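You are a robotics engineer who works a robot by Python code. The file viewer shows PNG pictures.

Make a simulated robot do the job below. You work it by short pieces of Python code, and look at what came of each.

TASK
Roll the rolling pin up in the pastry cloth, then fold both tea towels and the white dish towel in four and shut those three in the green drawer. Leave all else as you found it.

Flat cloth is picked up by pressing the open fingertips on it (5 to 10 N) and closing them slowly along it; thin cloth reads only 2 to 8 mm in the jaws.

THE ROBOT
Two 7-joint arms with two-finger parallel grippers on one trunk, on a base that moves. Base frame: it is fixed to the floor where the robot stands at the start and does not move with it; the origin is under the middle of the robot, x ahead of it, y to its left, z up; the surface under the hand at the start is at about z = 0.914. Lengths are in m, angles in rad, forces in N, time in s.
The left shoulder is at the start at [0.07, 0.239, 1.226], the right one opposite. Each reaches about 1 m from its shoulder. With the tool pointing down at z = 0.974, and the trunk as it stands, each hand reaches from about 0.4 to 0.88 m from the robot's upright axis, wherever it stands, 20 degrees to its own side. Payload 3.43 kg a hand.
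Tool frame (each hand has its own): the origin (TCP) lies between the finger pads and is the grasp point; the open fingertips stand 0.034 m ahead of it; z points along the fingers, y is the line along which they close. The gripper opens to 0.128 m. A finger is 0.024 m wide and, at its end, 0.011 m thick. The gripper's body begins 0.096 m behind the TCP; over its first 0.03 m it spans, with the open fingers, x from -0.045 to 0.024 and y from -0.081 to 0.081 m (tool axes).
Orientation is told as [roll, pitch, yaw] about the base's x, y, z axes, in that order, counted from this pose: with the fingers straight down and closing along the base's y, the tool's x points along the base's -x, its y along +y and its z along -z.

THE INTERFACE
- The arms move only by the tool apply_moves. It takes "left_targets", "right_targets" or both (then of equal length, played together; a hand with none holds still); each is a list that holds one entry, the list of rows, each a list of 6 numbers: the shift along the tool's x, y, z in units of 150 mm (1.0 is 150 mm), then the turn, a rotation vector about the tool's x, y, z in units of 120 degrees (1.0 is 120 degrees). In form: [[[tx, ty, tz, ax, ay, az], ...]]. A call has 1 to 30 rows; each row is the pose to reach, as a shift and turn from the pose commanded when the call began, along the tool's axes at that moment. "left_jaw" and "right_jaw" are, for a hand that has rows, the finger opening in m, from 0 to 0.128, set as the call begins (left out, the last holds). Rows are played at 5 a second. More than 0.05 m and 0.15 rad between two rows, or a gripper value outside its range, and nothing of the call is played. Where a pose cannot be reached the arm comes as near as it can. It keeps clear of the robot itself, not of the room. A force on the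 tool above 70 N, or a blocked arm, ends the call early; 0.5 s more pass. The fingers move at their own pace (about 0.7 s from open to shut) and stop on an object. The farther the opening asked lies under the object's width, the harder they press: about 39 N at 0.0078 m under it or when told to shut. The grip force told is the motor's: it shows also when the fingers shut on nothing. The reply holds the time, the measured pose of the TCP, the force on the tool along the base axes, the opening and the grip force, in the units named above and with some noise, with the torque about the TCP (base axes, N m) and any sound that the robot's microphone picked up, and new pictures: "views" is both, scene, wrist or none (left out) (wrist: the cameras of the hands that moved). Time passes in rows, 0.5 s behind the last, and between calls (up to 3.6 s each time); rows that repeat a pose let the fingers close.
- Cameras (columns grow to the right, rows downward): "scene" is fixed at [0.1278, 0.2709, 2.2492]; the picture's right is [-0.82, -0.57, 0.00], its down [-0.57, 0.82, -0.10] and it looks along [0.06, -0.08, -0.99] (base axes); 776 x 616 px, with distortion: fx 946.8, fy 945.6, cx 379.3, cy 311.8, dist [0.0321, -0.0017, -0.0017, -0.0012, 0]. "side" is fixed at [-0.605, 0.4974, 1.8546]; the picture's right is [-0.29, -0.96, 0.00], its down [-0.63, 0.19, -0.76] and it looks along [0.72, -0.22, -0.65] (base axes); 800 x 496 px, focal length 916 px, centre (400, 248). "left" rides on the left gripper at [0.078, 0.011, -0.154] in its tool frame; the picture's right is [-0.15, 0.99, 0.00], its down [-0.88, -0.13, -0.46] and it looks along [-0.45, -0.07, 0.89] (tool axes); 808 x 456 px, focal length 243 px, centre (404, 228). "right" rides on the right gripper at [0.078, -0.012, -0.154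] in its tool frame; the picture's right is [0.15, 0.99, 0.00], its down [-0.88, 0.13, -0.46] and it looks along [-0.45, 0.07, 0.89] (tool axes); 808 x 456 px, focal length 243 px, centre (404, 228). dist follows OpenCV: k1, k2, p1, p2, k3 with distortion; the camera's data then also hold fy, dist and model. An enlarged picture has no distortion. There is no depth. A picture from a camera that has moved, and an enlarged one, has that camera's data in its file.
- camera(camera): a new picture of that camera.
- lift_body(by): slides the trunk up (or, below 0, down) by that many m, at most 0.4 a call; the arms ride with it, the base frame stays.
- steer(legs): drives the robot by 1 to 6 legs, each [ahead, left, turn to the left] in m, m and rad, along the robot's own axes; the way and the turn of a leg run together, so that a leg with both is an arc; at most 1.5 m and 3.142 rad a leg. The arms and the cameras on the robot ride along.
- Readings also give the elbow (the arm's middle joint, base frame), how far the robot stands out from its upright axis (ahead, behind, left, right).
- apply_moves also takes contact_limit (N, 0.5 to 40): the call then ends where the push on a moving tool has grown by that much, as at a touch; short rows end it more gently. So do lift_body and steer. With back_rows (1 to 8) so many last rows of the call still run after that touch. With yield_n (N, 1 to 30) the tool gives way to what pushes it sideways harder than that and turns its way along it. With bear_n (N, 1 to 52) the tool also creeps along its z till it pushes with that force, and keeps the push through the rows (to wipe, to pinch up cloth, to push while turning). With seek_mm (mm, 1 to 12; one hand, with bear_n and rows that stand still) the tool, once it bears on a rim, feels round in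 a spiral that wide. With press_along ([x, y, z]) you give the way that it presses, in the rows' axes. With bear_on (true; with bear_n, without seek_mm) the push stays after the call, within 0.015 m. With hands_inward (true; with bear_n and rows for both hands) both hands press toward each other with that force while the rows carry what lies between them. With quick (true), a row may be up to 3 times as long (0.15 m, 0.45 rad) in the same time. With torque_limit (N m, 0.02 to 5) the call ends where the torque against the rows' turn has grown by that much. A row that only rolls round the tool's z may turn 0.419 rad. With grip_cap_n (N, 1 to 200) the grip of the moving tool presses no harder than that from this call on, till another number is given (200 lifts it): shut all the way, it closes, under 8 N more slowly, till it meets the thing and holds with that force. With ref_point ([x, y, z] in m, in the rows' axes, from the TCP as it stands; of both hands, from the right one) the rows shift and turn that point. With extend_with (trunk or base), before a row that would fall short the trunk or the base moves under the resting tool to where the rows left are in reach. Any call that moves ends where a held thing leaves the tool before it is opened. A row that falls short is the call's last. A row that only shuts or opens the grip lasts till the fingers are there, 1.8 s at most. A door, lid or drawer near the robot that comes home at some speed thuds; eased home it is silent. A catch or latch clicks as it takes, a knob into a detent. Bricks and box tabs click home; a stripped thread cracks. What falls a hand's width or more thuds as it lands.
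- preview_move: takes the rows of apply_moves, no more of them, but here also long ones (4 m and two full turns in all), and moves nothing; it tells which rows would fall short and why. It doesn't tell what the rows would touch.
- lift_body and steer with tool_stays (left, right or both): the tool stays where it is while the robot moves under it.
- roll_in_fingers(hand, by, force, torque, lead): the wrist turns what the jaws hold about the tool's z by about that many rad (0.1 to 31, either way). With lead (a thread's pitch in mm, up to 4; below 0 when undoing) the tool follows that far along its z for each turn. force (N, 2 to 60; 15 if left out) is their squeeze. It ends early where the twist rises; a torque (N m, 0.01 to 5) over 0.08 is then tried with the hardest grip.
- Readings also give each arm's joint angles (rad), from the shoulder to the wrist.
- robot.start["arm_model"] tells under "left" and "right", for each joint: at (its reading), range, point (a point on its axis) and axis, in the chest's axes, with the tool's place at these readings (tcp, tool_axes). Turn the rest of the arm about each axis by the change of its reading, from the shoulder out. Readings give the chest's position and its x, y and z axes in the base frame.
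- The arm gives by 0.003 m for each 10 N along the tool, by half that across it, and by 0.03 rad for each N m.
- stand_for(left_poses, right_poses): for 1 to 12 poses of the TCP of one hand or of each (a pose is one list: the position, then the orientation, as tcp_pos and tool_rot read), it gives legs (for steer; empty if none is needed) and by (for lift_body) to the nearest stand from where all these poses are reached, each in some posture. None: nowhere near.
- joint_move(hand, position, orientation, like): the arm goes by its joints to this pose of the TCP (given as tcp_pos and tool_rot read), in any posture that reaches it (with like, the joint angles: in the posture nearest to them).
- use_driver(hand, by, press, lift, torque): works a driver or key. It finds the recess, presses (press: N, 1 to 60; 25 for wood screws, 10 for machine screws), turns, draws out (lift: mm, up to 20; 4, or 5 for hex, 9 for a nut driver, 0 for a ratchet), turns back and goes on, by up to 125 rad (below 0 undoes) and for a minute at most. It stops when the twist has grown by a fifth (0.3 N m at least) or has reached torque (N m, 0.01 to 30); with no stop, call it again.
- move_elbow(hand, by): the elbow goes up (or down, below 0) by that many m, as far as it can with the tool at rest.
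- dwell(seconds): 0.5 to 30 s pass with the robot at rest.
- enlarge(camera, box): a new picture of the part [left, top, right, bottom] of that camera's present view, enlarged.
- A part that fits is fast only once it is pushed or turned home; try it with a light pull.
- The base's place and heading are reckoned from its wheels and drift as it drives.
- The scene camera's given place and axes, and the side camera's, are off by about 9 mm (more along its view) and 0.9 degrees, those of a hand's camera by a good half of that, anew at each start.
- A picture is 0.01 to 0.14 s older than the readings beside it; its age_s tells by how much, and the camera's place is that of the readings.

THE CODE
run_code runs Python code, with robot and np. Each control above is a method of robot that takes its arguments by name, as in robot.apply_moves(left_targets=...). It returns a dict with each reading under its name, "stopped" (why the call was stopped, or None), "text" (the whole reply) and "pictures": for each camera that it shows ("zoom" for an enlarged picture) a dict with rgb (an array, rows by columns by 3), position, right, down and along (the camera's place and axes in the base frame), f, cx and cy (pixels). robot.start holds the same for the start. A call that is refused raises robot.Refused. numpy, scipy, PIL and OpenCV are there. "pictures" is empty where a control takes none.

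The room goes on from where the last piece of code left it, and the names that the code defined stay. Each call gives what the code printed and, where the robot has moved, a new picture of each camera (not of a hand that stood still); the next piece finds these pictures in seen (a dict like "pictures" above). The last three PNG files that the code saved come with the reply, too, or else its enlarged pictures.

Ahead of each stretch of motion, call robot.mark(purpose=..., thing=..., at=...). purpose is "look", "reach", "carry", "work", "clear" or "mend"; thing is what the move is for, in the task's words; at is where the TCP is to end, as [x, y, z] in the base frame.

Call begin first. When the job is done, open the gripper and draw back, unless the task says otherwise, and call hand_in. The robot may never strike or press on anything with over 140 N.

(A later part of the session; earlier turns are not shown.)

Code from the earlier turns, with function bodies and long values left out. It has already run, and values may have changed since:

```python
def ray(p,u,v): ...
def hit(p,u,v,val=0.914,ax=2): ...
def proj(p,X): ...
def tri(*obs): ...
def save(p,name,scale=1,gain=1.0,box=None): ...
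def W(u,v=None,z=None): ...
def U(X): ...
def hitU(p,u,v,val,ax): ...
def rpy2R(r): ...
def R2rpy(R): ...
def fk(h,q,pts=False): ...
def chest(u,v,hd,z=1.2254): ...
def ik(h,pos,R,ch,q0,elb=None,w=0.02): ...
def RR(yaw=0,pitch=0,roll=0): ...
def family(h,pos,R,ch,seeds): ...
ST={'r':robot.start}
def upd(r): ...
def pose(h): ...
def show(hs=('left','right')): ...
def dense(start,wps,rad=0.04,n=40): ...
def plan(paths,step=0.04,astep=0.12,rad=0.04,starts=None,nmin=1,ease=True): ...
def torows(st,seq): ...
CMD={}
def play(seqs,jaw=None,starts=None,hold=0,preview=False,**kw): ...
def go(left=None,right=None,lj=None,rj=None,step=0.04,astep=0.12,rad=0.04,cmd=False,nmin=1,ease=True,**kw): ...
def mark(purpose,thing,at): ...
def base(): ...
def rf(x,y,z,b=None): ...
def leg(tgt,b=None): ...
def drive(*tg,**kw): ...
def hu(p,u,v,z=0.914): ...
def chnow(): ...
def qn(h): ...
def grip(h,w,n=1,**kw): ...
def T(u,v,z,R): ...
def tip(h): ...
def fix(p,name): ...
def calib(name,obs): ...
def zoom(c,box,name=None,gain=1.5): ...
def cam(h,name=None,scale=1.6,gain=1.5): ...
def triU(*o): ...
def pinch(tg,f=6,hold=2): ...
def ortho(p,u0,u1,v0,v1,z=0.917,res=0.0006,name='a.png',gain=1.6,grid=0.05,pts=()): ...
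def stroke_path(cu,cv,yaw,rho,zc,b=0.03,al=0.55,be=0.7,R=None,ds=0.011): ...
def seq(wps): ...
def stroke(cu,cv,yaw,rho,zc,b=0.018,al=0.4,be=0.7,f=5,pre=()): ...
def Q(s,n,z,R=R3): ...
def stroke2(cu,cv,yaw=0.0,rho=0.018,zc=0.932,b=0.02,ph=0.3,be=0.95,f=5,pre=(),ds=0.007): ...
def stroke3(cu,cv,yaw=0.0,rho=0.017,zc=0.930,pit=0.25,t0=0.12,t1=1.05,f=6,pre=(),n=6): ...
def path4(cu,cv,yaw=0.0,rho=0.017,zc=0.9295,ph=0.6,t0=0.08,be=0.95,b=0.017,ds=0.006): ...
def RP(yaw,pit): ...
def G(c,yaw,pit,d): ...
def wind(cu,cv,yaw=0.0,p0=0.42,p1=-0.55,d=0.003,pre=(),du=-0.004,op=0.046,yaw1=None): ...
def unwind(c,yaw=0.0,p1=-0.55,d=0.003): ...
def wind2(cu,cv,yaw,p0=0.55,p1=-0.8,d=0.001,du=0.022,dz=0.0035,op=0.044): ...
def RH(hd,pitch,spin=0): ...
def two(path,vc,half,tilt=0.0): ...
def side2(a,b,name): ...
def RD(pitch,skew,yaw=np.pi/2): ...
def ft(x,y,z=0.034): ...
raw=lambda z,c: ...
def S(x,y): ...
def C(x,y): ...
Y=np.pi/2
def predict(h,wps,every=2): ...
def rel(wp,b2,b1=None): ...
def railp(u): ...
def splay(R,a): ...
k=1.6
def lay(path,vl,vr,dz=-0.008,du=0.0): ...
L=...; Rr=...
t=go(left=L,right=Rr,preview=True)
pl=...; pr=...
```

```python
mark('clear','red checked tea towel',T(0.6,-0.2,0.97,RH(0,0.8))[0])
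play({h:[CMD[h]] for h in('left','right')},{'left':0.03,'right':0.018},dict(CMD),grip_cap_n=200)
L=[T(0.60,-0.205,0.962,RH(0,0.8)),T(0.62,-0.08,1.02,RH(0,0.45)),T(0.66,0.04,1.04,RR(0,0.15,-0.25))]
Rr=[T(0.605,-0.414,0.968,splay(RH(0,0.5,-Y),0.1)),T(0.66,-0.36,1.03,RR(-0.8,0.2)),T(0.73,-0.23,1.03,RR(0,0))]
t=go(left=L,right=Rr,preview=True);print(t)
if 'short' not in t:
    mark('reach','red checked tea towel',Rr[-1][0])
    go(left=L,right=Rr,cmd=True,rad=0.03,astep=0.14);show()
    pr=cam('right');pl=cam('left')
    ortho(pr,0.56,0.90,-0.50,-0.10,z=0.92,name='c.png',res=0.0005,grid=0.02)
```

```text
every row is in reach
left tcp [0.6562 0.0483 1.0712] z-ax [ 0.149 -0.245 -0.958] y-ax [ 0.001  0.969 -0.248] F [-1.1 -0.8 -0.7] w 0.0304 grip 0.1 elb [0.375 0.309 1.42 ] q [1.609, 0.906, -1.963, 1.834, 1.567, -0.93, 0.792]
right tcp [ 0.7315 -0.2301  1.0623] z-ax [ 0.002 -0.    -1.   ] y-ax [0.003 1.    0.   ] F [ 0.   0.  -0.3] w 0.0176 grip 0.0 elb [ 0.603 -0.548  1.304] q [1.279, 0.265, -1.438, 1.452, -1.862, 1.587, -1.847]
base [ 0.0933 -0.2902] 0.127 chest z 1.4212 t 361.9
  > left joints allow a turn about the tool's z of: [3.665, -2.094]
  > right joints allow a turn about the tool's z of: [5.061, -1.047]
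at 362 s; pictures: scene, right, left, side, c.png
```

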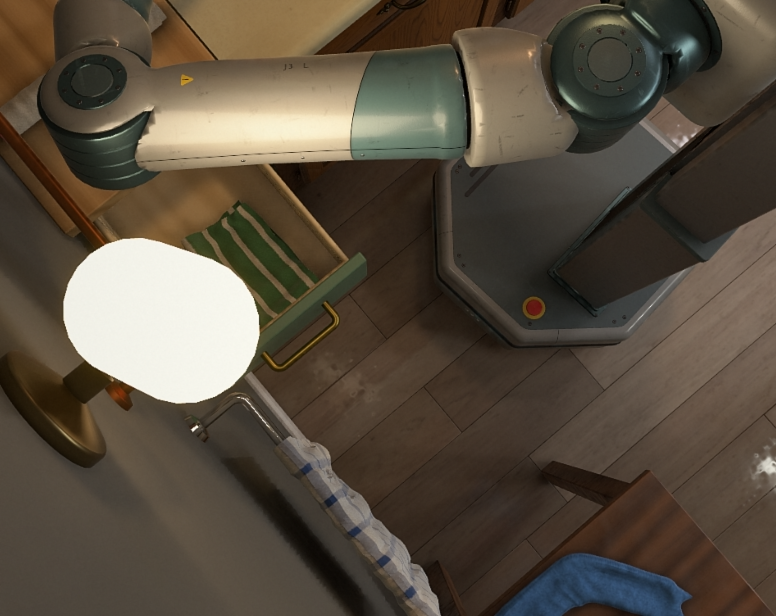

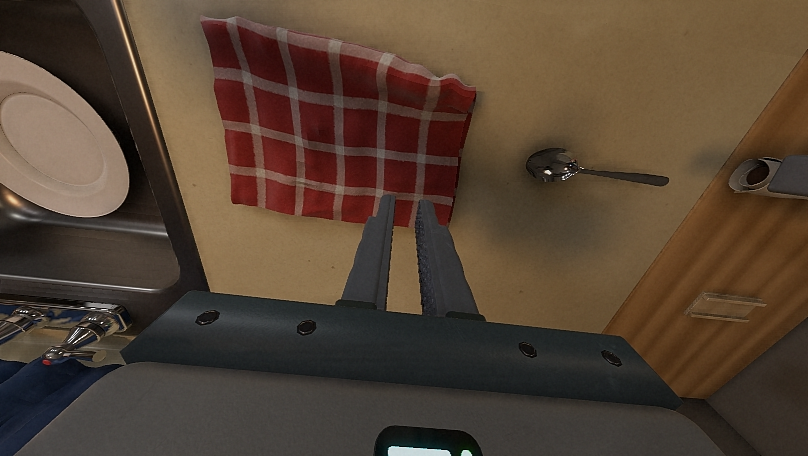

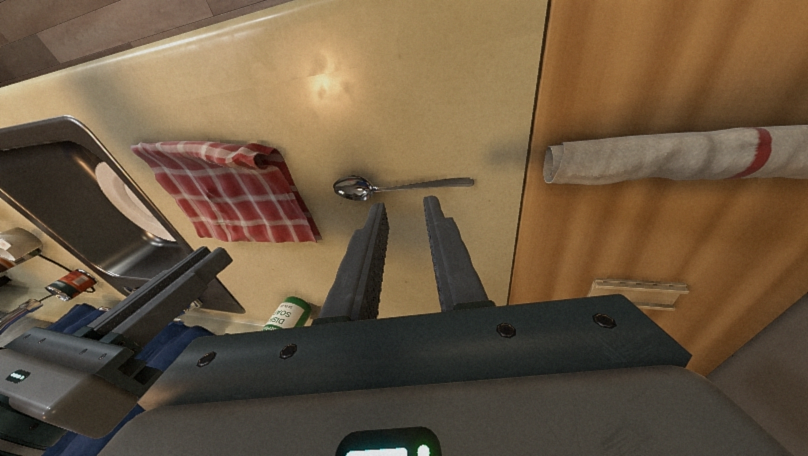

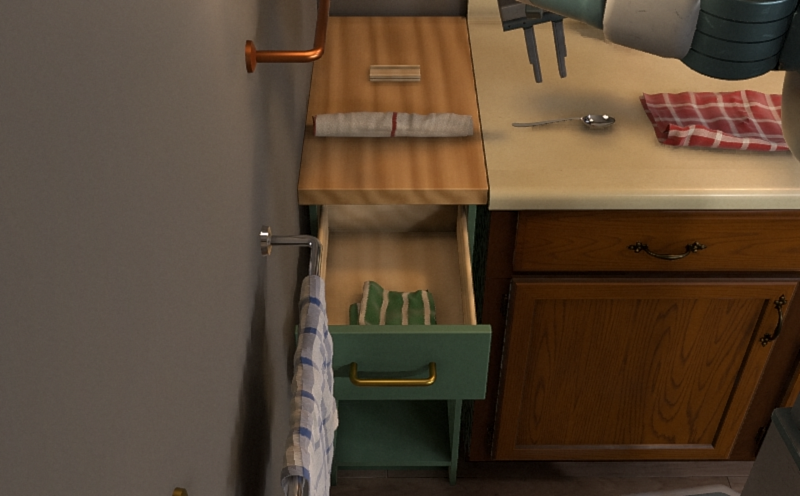

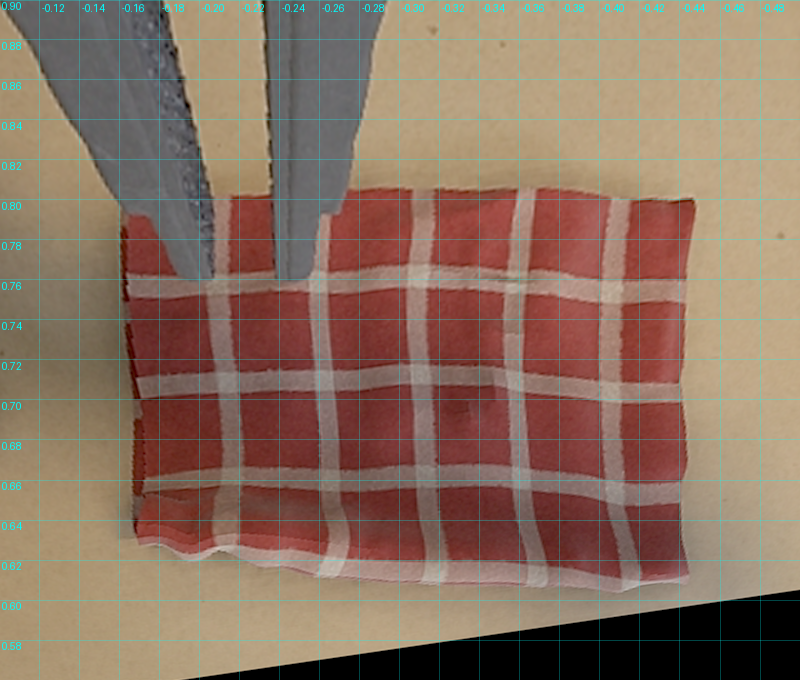

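```python
R=RR(0.04,0)
mark('reach','red checked tea towel',T(0.722,-0.18,0.915,R)[0])
go(right=[T(0.722,-0.18,0.965,R),T(0.722,-0.18,0.926,R)],rj=0.042,cmd=True,step=0.03)
r=pinch({'right':T(0.722,-0.18,0.917,R)},f=6)
zoom('right',[280,60,540,260],'a.png')
if ST['r']['right_width']>0.0015:
    wp=[T(0.721,-0.195,0.975,RR(0.03,0,0.0)),T(0.72,-0.27,1.02,RR(0.02,0,0.1)),T(0.718,-0.345,1.0,RR(0.0,0,0.2))]
    mark('work','red checked tea towel',T(0.718,-0.40,0.93,R)[0])
    go(right=wp,step=0.027);show(['right'])
    pr=cam('right');zoom('right',[230,40,600,290],'b.png');zoom('left',[100,100,340,270],'c.png')
```

```text
right tcp [ 0.7234 -0.1805  0.9497] z-ax [ 0.002 -0.005 -1.   ] y-ax [-0.041  0.999 -0.005] F [ 0.7 -0.6 11.6] w 0.0416 grip 0.1 elb [ 0.583 -0.485  1.251] q [1.157, 0.113, -1.529, 1.204, -1.96, 1.421, -1.944]
base [ 0.0933 -0.2902] 0.127 chest z 1.4215 t 364.4
  > right joints allow a turn about the tool's z of: [5.411, -1.047]
right tcp [ 0.7232 -0.1806  0.9501] z-ax [ 0.002 -0.002 -1.   ] y-ax [-0.045  0.999 -0.002] F [ 1.1 -0.6  5.6] w 0.0092 grip 32.9 elb [ 0.584 -0.486  1.251] q [1.159, 0.119, -1.531, 1.215, -1.96, 1.421, -1.941]
base [ 0.0933 -0.2902] 0.127 chest z 1.4213 t 366.1
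  > right joints allow a turn about the tool's z of: [5.411, -1.047]
right tcp [ 0.7181 -0.3524  1.0309] z-ax [-0.003  0.2   -0.98 ] y-ax [0.004 0.98  0.2  ] F [ 0.4 -0.5  0.3] w 0.008 grip 31.6 elb [ 0.555 -0.699  1.283] q [1.166, 0.627, -1.389, 1.7, -1.824, 1.363, -1.974]
base [ 0.0933 -0.2902] 0.127 chest z 1.4212 t 368.7
  > right joints allow a turn about the tool's z of: [5.236, -1.047]
at 369 s; pictures: scene, right, side, a.png, b.png, c.png
```

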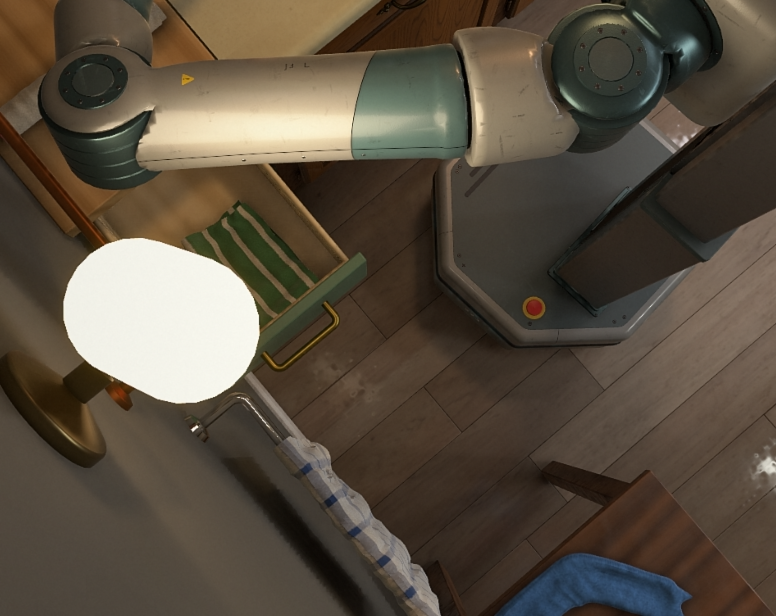

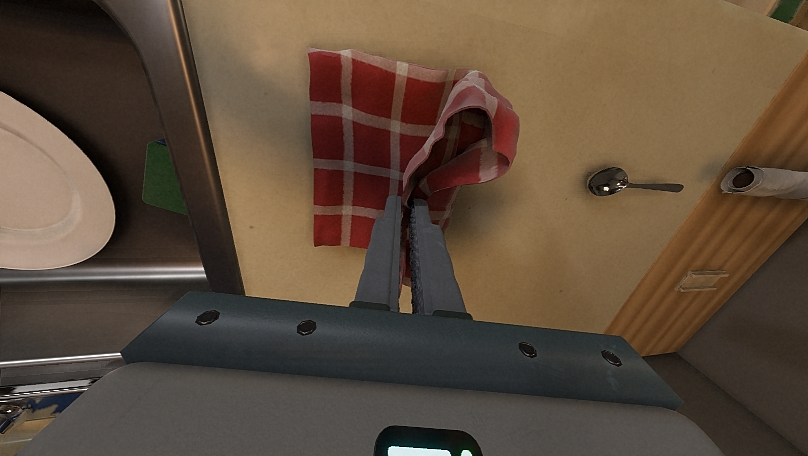

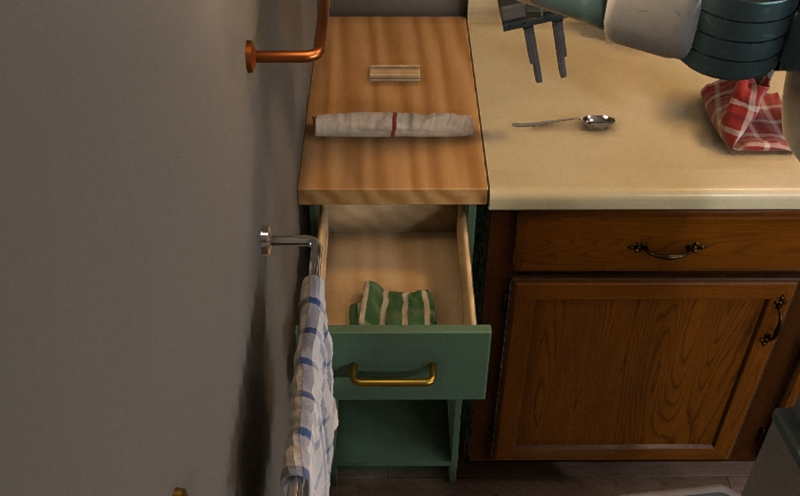

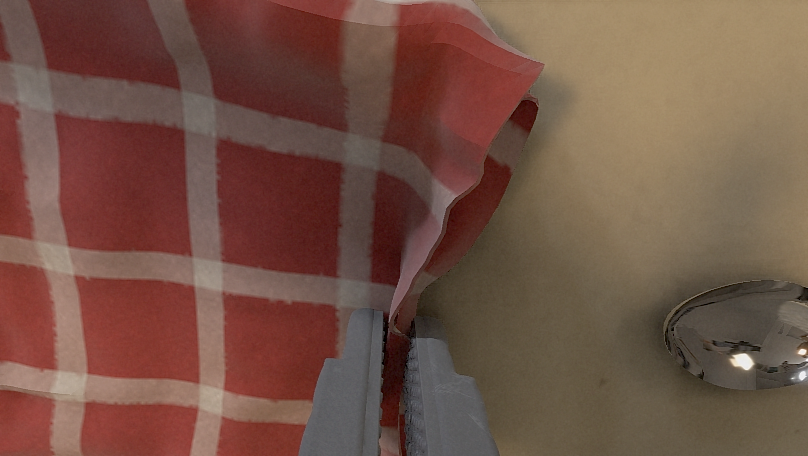

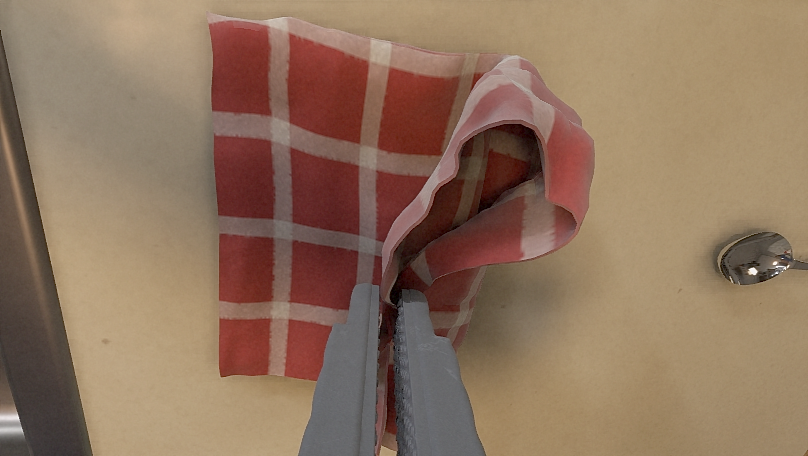

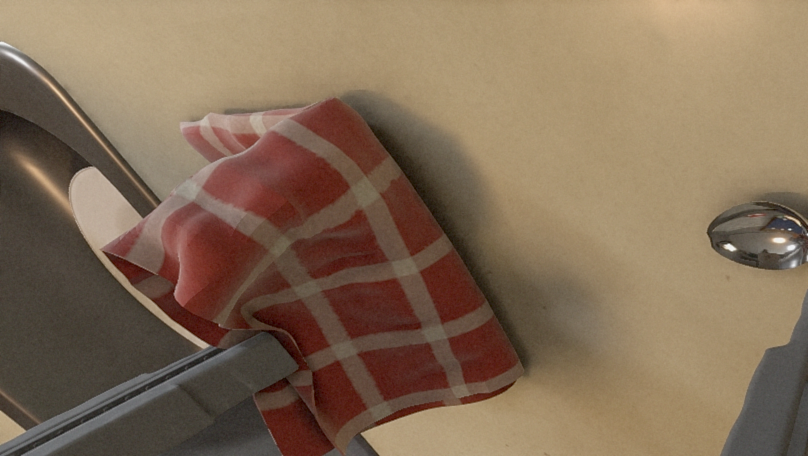

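```python
a=hu(pr,308,48,0.925);b=hu(pr,314,246,0.92);print(a,b)
m=(a+b)/2;yy=np.arctan2(b[1]-a[1],b[0]-a[0]);print(m,yy)
u0=b[0]-0.082
wp=[T(u0,m[1]+0.036,0.972,RR(yy,0,0.5)),T(u0,m[1]+0.024,0.936,RR(yy,0,0.75))]
t=go(right=wp,preview=True);print(t)
if 'short' not in t:
    go(right=wp,step=0.02,cmd=True);show(['right'])
    pr=cam('right');zoom('right',[280,40,650,290],'b.png');zoom('left',[100,100,340,270],'c.png');ortho(pr,0.56,0.90,-0.50,-0.2,z=0.922,name='a.png',res=0.0005,grid=0.02)
```

```text
[ 0.6117 -0.4278  0.925 ] [ 0.8053 -0.4281  0.92  ]
[ 0.7085 -0.4279  0.9225] -0.0015976212136719198
every row is in reach
right tcp [ 0.7222 -0.4275  0.9583] z-ax [ 0.004  0.681 -0.732] y-ax [0.008 0.732 0.681] F [-0.6 -2.2  1. ] w 0.008 grip 31.6 elb [ 0.457 -0.787  1.219] q [0.805, 0.845, -1.154, 1.515, -1.37, 0.92, -2.691]
base [ 0.0933 -0.2902] 0.127 chest z 1.4212 t 371.3
  > right joints allow a turn about the tool's z of: [6.283, -0.175]
at 371 s; pictures: scene, right, side, b.png, c.png, a.png
```

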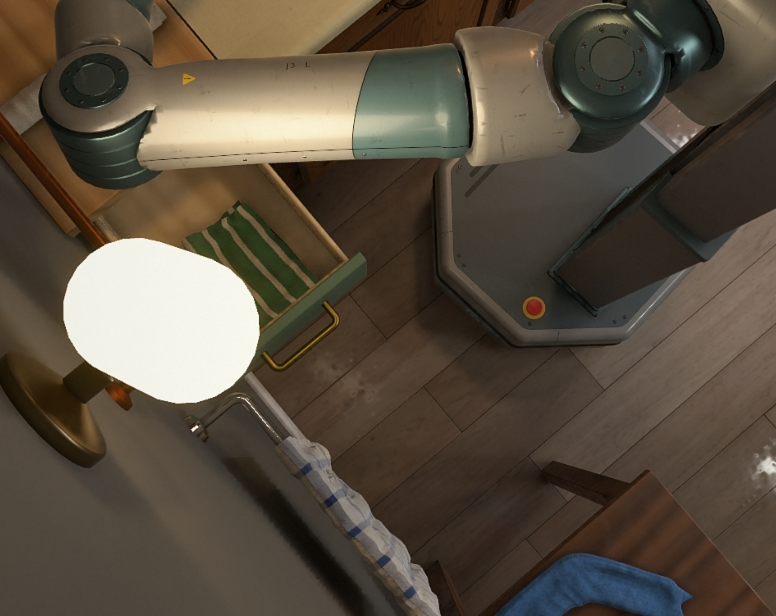

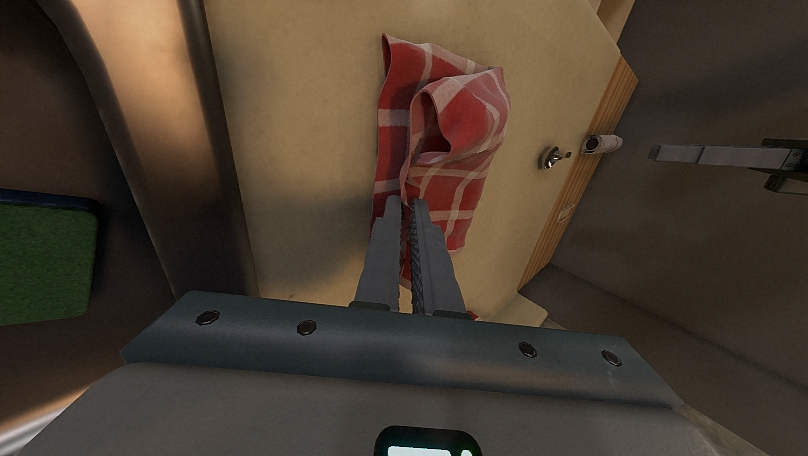

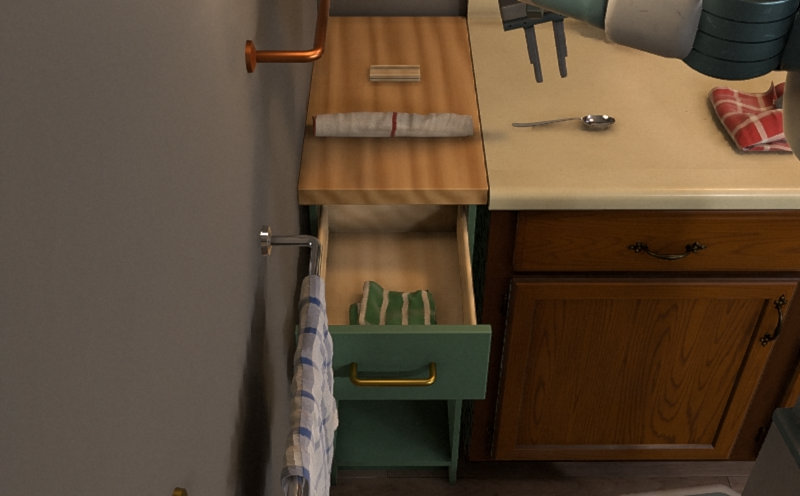

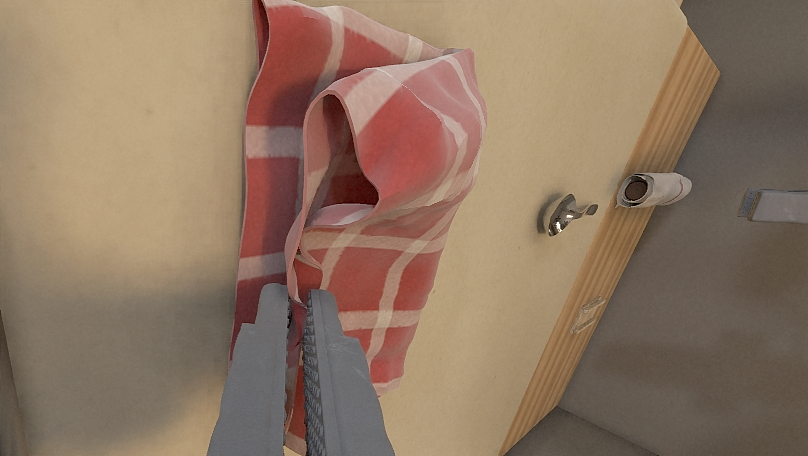

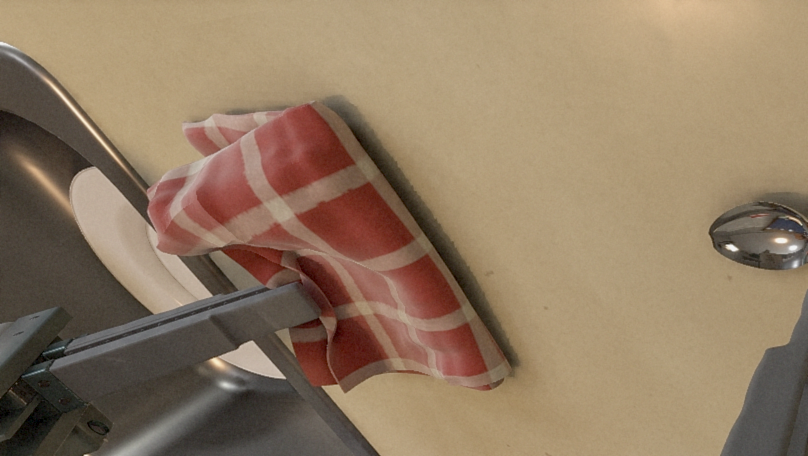

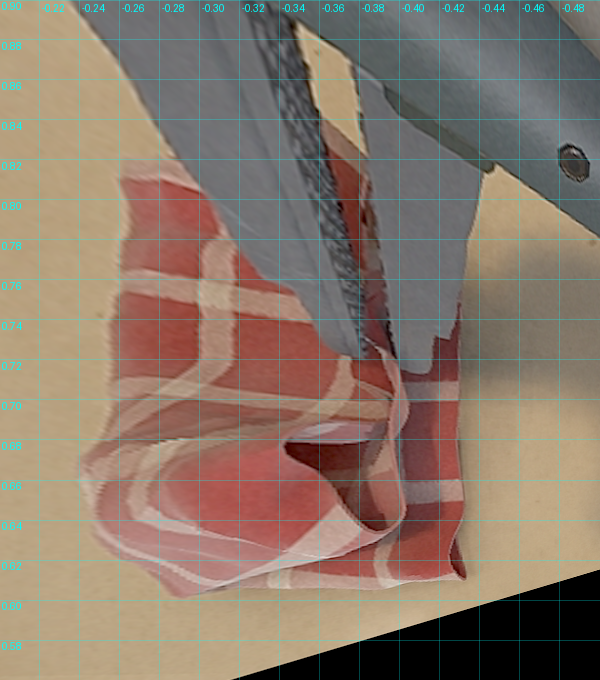

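```python
Rf=RR(yy,0,0.75)
wq=[T(0.722,-0.44,0.946,Rf),T(0.70,-0.47,1.02,RR(0,0,0.5))]
mark('clear','red checked tea towel',wq[-1][0])
grip('right',0.022,grip_cap_n=200)
go(right=wq,cmd=True,step=0.025,rad=0.02);show(['right'])
pr=cam('right');zoom('right',[300,60,670,300],'b.png');zoom('left',[100,100,340,270],'c.png');ortho(pr,0.56,0.90,-0.50,-0.2,z=0.925,name='a.png',res=0.0005,grid=0.02)
```

```text
right tcp [ 0.699  -0.4874  1.0475] z-ax [ 0.003  0.482 -0.876] y-ax [0.006 0.876 0.482] F [-0.4 -1.4  0.3] w 0.022 grip 0.1 elb [ 0.45  -0.834  1.29 ] q [0.979, 1.009, -1.194, 1.785, -1.546, 1.131, -2.37]
base [ 0.0933 -0.2902] 0.127 chest z 1.4212 t 373.8
  > right joints allow a turn about the tool's z of: [5.411, -0.524]
at 374 s; pictures: scene, right, side, b.png, c.png, a.png
```

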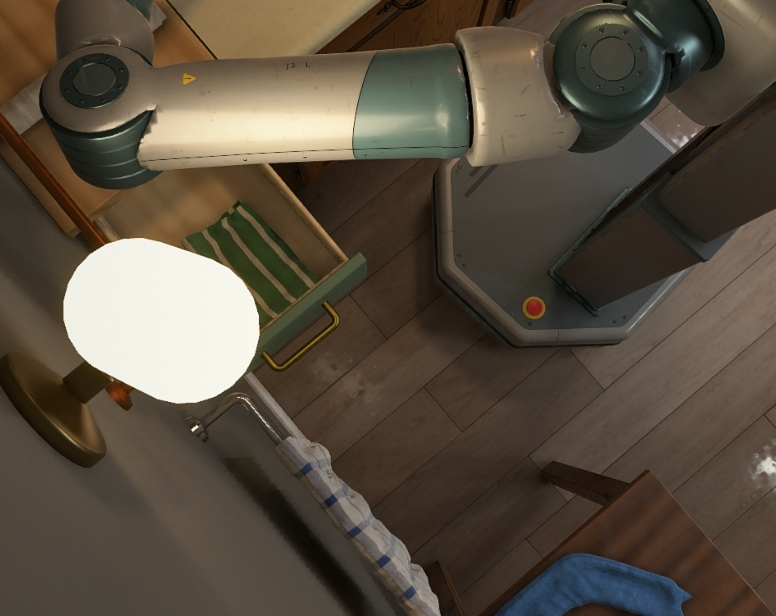

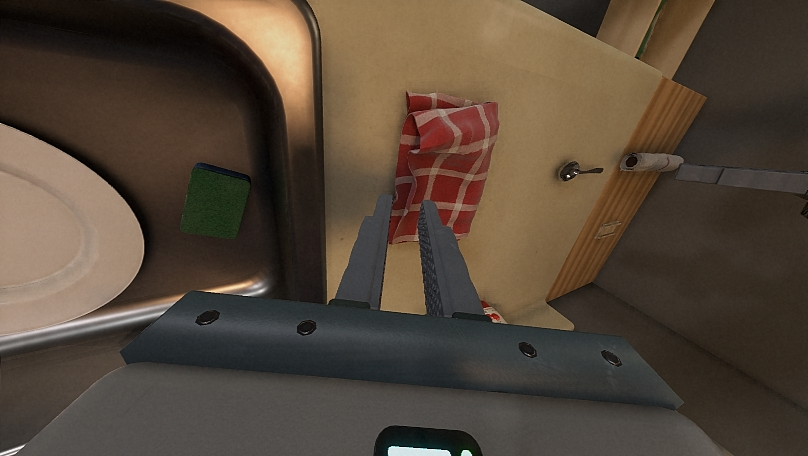

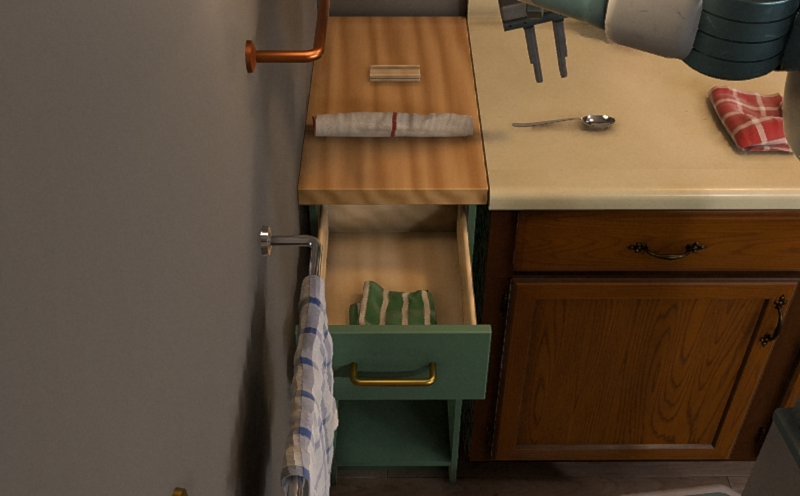

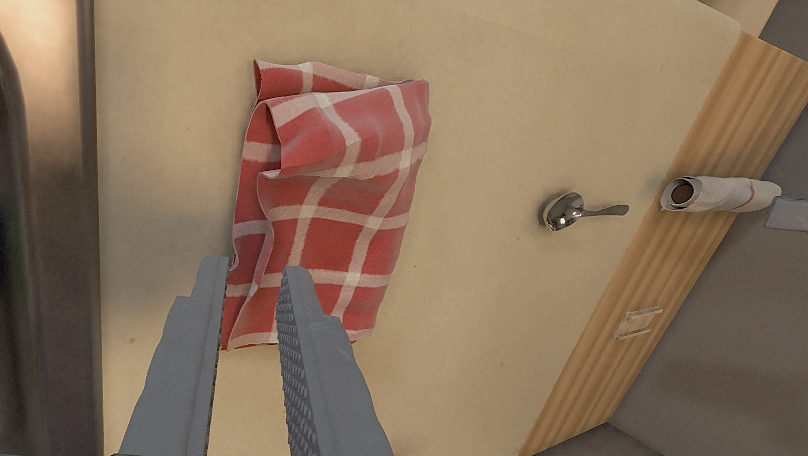

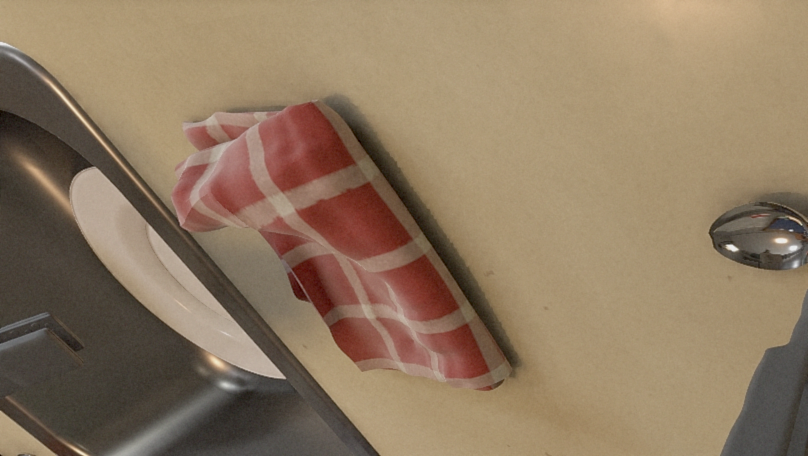

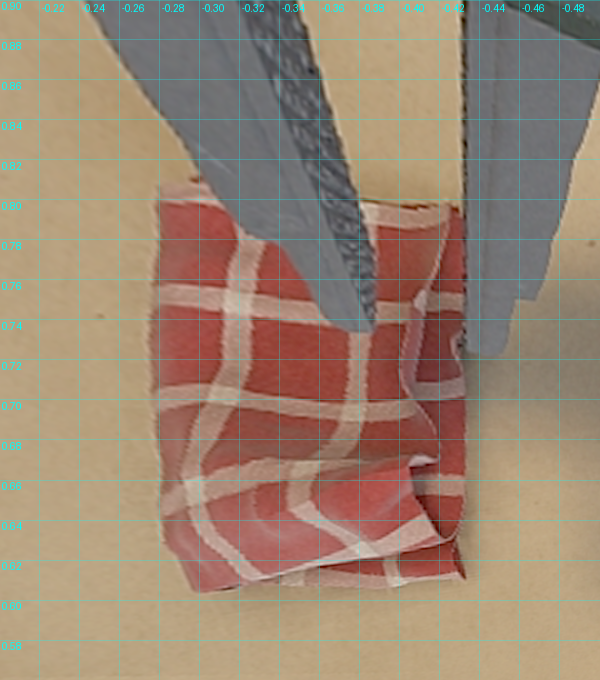

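```python
zr=zoom('right',[300,60,670,300]);zl=zoom('left',[100,100,340,270]);zs=zoom('side',[690,70,800,170],'a.png')
print(triU((zr,280,170),(zl,182,228)),triU((zr,255,60),(zl,184,124)),triU((zr,268,103),(zl,176,172)),triU((zr,349,142),(zl,280,205)),triU((zr,325,281),(zl,370,318)),triU((zr,401,222),(zl,398,262)))
```

```text
(array([ 0.6637, -0.4247,  0.9573]), [0.0015, 0.0015]) (array([ 0.6131, -0.4277,  0.9185]), [0.0025, 0.0025]) (array([ 0.634 , -0.4272,  0.9389]), [0.0034, 0.0034]) (array([ 0.6538, -0.3626,  0.9386]), [0.0075, 0.0075]) (array([ 0.7423, -0.3582,  0.9392]), [0.0003, 0.0003]) (array([ 0.6991, -0.2992,  0.9408]), [0.0012, 0.0012])
at 374 s; pictures: a.png
```

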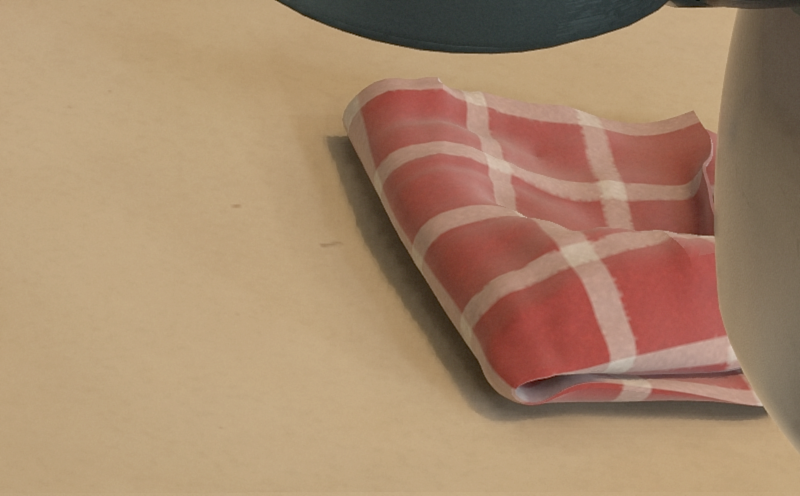

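```python
Rk=RR(0,0.0,0.25)
Rr=[T(0.705,-0.41,0.985,Rk),T(0.695,-0.402,0.936,Rk),T(0.65,-0.402,0.928,Rk),T(0.635,-0.402,0.9215,Rk)]
t=go(right=Rr,preview=True);print(t)
mark('work','red checked tea towel',Rr[-1][0])
go(right=Rr,cmd=True,step=0.022,rad=0.012,hold=1);show(['right'])
zoom('left',[100,100,340,270],'c.png')
Rr=[T(0.632,-0.41,0.975,Rk),T(0.66,-0.55,1.03,RR(-0.2,0.1,0.5))]
L=[T(0.69,-0.12,1.02,RR(0,0.05,-0.1)),T(0.708,-0.29,0.99,RR(0,0))]
t=go(left=L,right=Rr,preview=True);print(t)
if 'short' not in t:
    mark('reach','red checked tea towel',L[-1][0])
    go(left=L,right=Rr,cmd=True,lj=0.044);show()
    pl=cam('left');zoom('right',[380,80,680,280],'b.png');ortho(pl,0.56,0.90,-0.50,-0.2,z=0.925,name='a.png',res=0.0005,grid=0.02)
```

```text
every row is in reach
right tcp [ 0.6347 -0.4096  0.9559] z-ax [ 0.005  0.247 -0.969] y-ax [0.007 0.969 0.247] F [ 1.2 -0.8  8. ] w 0.022 grip 0.0 elb [ 0.486 -0.771  1.238] q [0.937, 0.808, -1.37, 1.911, -1.981, 1.227, -1.943]
base [ 0.0933 -0.2902] 0.127 chest z 1.4214 t 376.2
  > right joints allow a turn about the tool's z of: [5.585, -1.047]
every row is in reach
left tcp [ 0.7091 -0.2908  1.0233] z-ax [ 0.002 -0.002 -1.   ] y-ax [-0.005  1.    -0.002] F [-0.5 -0.3 -0.5] w 0.044 grip 0.0 elb [ 0.557 -0.011  1.388] q [1.524, 0.019, -1.958, 1.335, 1.613, -1.178, 1.196]
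right tcp [ 0.655  -0.5672  1.057 ] z-ax [ 0.098  0.481 -0.871] y-ax [0.202 0.848 0.491] F [-0.3 -1.   0.5] w 0.022 grip 0.1 elb [ 0.375 -0.895  1.33 ] q [0.904, 1.253, -1.19, 1.95, -1.536, 0.984, -2.225]
base [ 0.0933 -0.2902] 0.127 chest z 1.4201 t 379.7
  > left joints allow a turn about the tool's z of: [4.189, -1.745]
  > right joints allow a turn about the tool's z of: [5.236, -0.698]
at 380 s; pictures: scene, right, left, side, c.png, b.png, a.png
```

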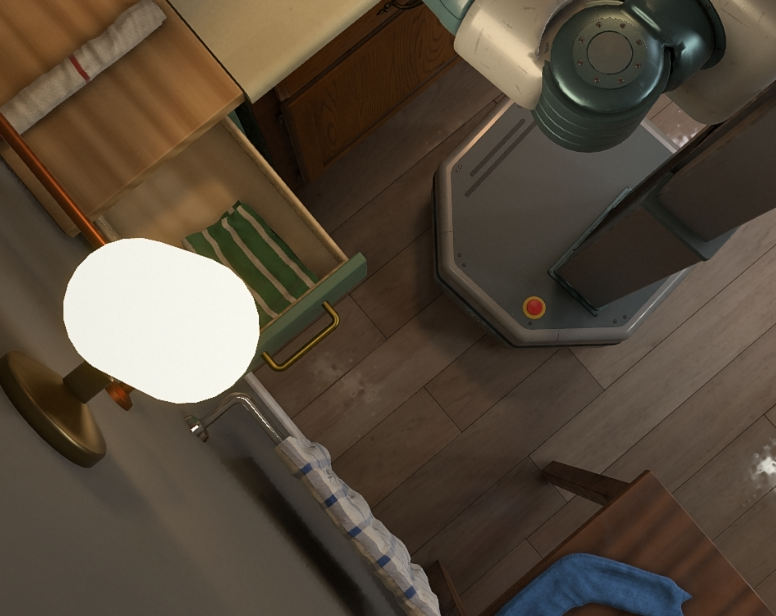

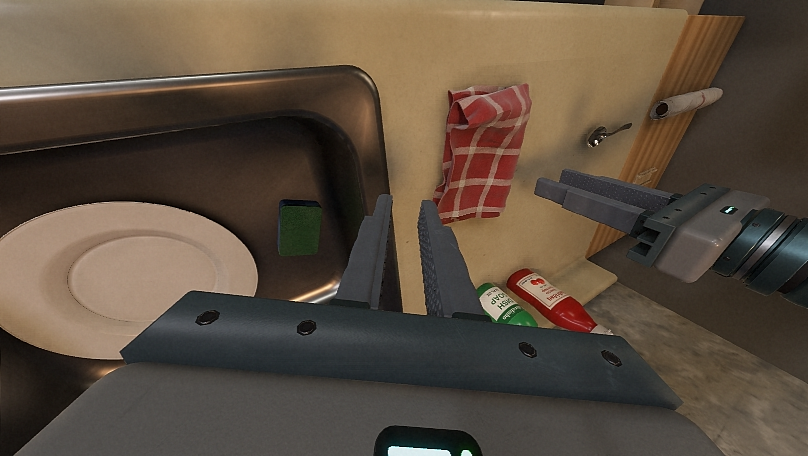

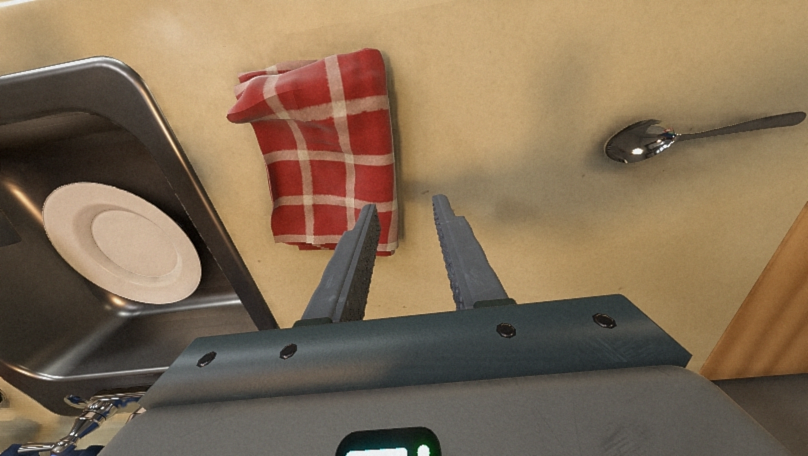

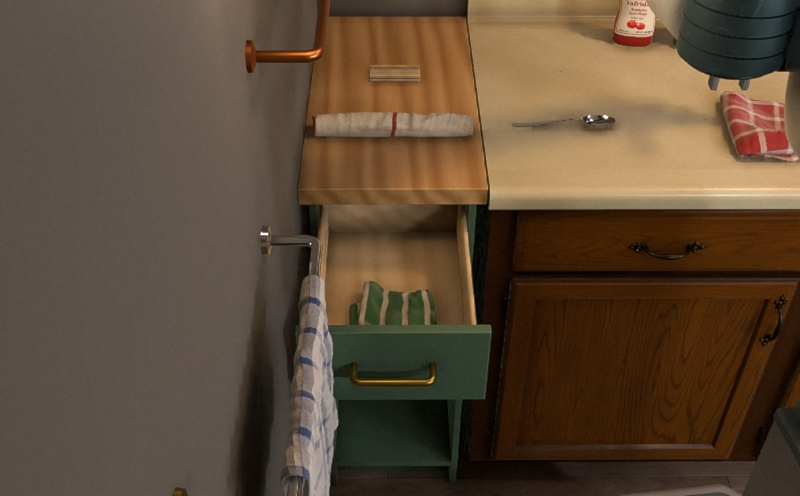

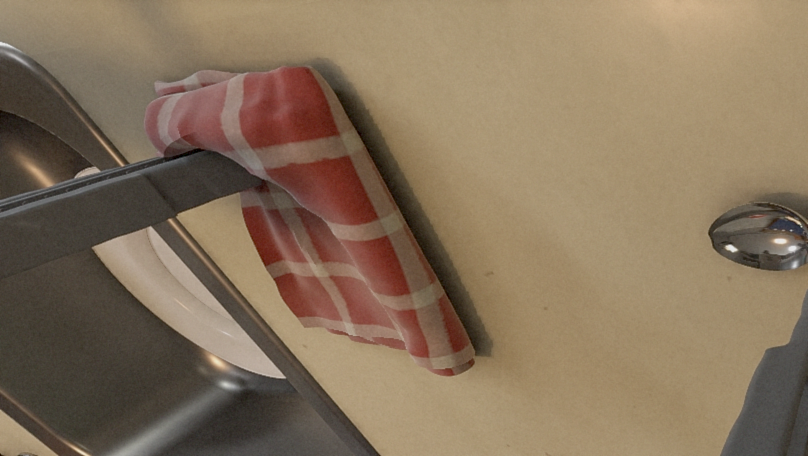

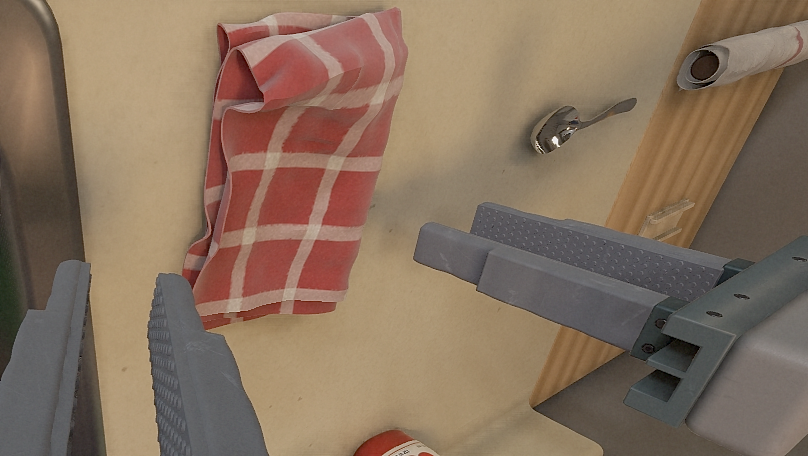

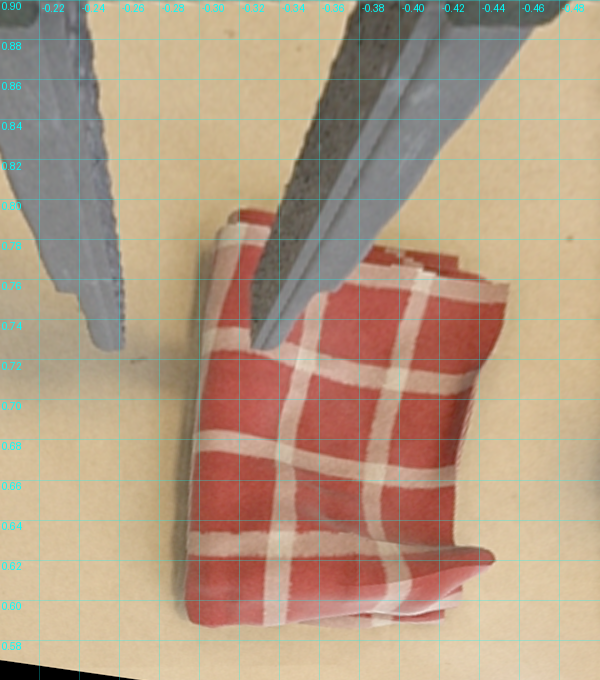

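```python
Rp=RR(-0.085,0)
mark('reach','red checked tea towel',T(0.685,-0.316,0.917,Rp)[0])
go(left=[T(0.685,-0.316,0.96,Rp),T(0.685,-0.316,0.927,Rp)],cmd=True,step=0.022,rad=0.015)
r=pinch({'left':T(0.685,-0.316,0.919,Rp)},f=5)
zoom('left',[230,20,550,300],'a.png')
if ST['r']['left_width']>0.002:
    wp=[T(0.68,-0.32,1.0,RR(-0.05,0.05)),T(0.66,-0.24,1.09,RR(0.25,0.15))]
    mark('carry','red checked tea towel',T(0.43,0.31,0.77,RR(Y,0.5))[0])
    go(left=wp,step=0.03);show(['left'])
    pr=cam('right','right.png');zoom('side',[600,0,800,150],'c.png')
```

```text
left tcp [ 0.6865 -0.3165  0.9512] z-ax [-0.    -0.002 -1.   ] y-ax [ 0.08   0.997 -0.002] F [0.5 0.7 6.4] w 0.044 grip 0.1 elb [ 0.551 -0.041  1.339] q [1.41, -0.049, -2.011, 1.267, 1.536, -1.11, 1.152]
base [ 0.0933 -0.2902] 0.127 chest z 1.4206 t 382.2
  > left joints allow a turn about the tool's z of: [4.014, -1.92]
left tcp [ 0.6867 -0.3163  0.9522] z-ax [ 0.005 -0.    -1.   ] y-ax [ 0.085  0.996 -0.   ] F [-0.8  0.7  5.9] w 0.01 grip 31.9 elb [ 0.551 -0.041  1.34 ] q [1.412, -0.049, -2.009, 1.272, 1.531, -1.11, 1.155]
base [ 0.0933 -0.2902] 0.127 chest z 1.4205 t 384.0
  > left joints allow a turn about the tool's z of: [4.014, -1.92]
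left tcp [ 0.6556 -0.2407  1.1218] z-ax [ 0.144  0.001 -0.99 ] y-ax [-0.247  0.968 -0.035] F [-0.8 -1.2 -0.7] w 0.0072 grip 32.0 elb [0.541 0.068 1.475] q [1.726, 0.208, -1.943, 1.812, 1.489, -1.19, 1.742]
base [ 0.0933 -0.2902] 0.127 chest z 1.4207 t 386.2
  > left joints allow a turn about the tool's z of: [4.712, -1.222]
at 387 s; pictures: scene, left, side, a.png, right.png, c.png
```

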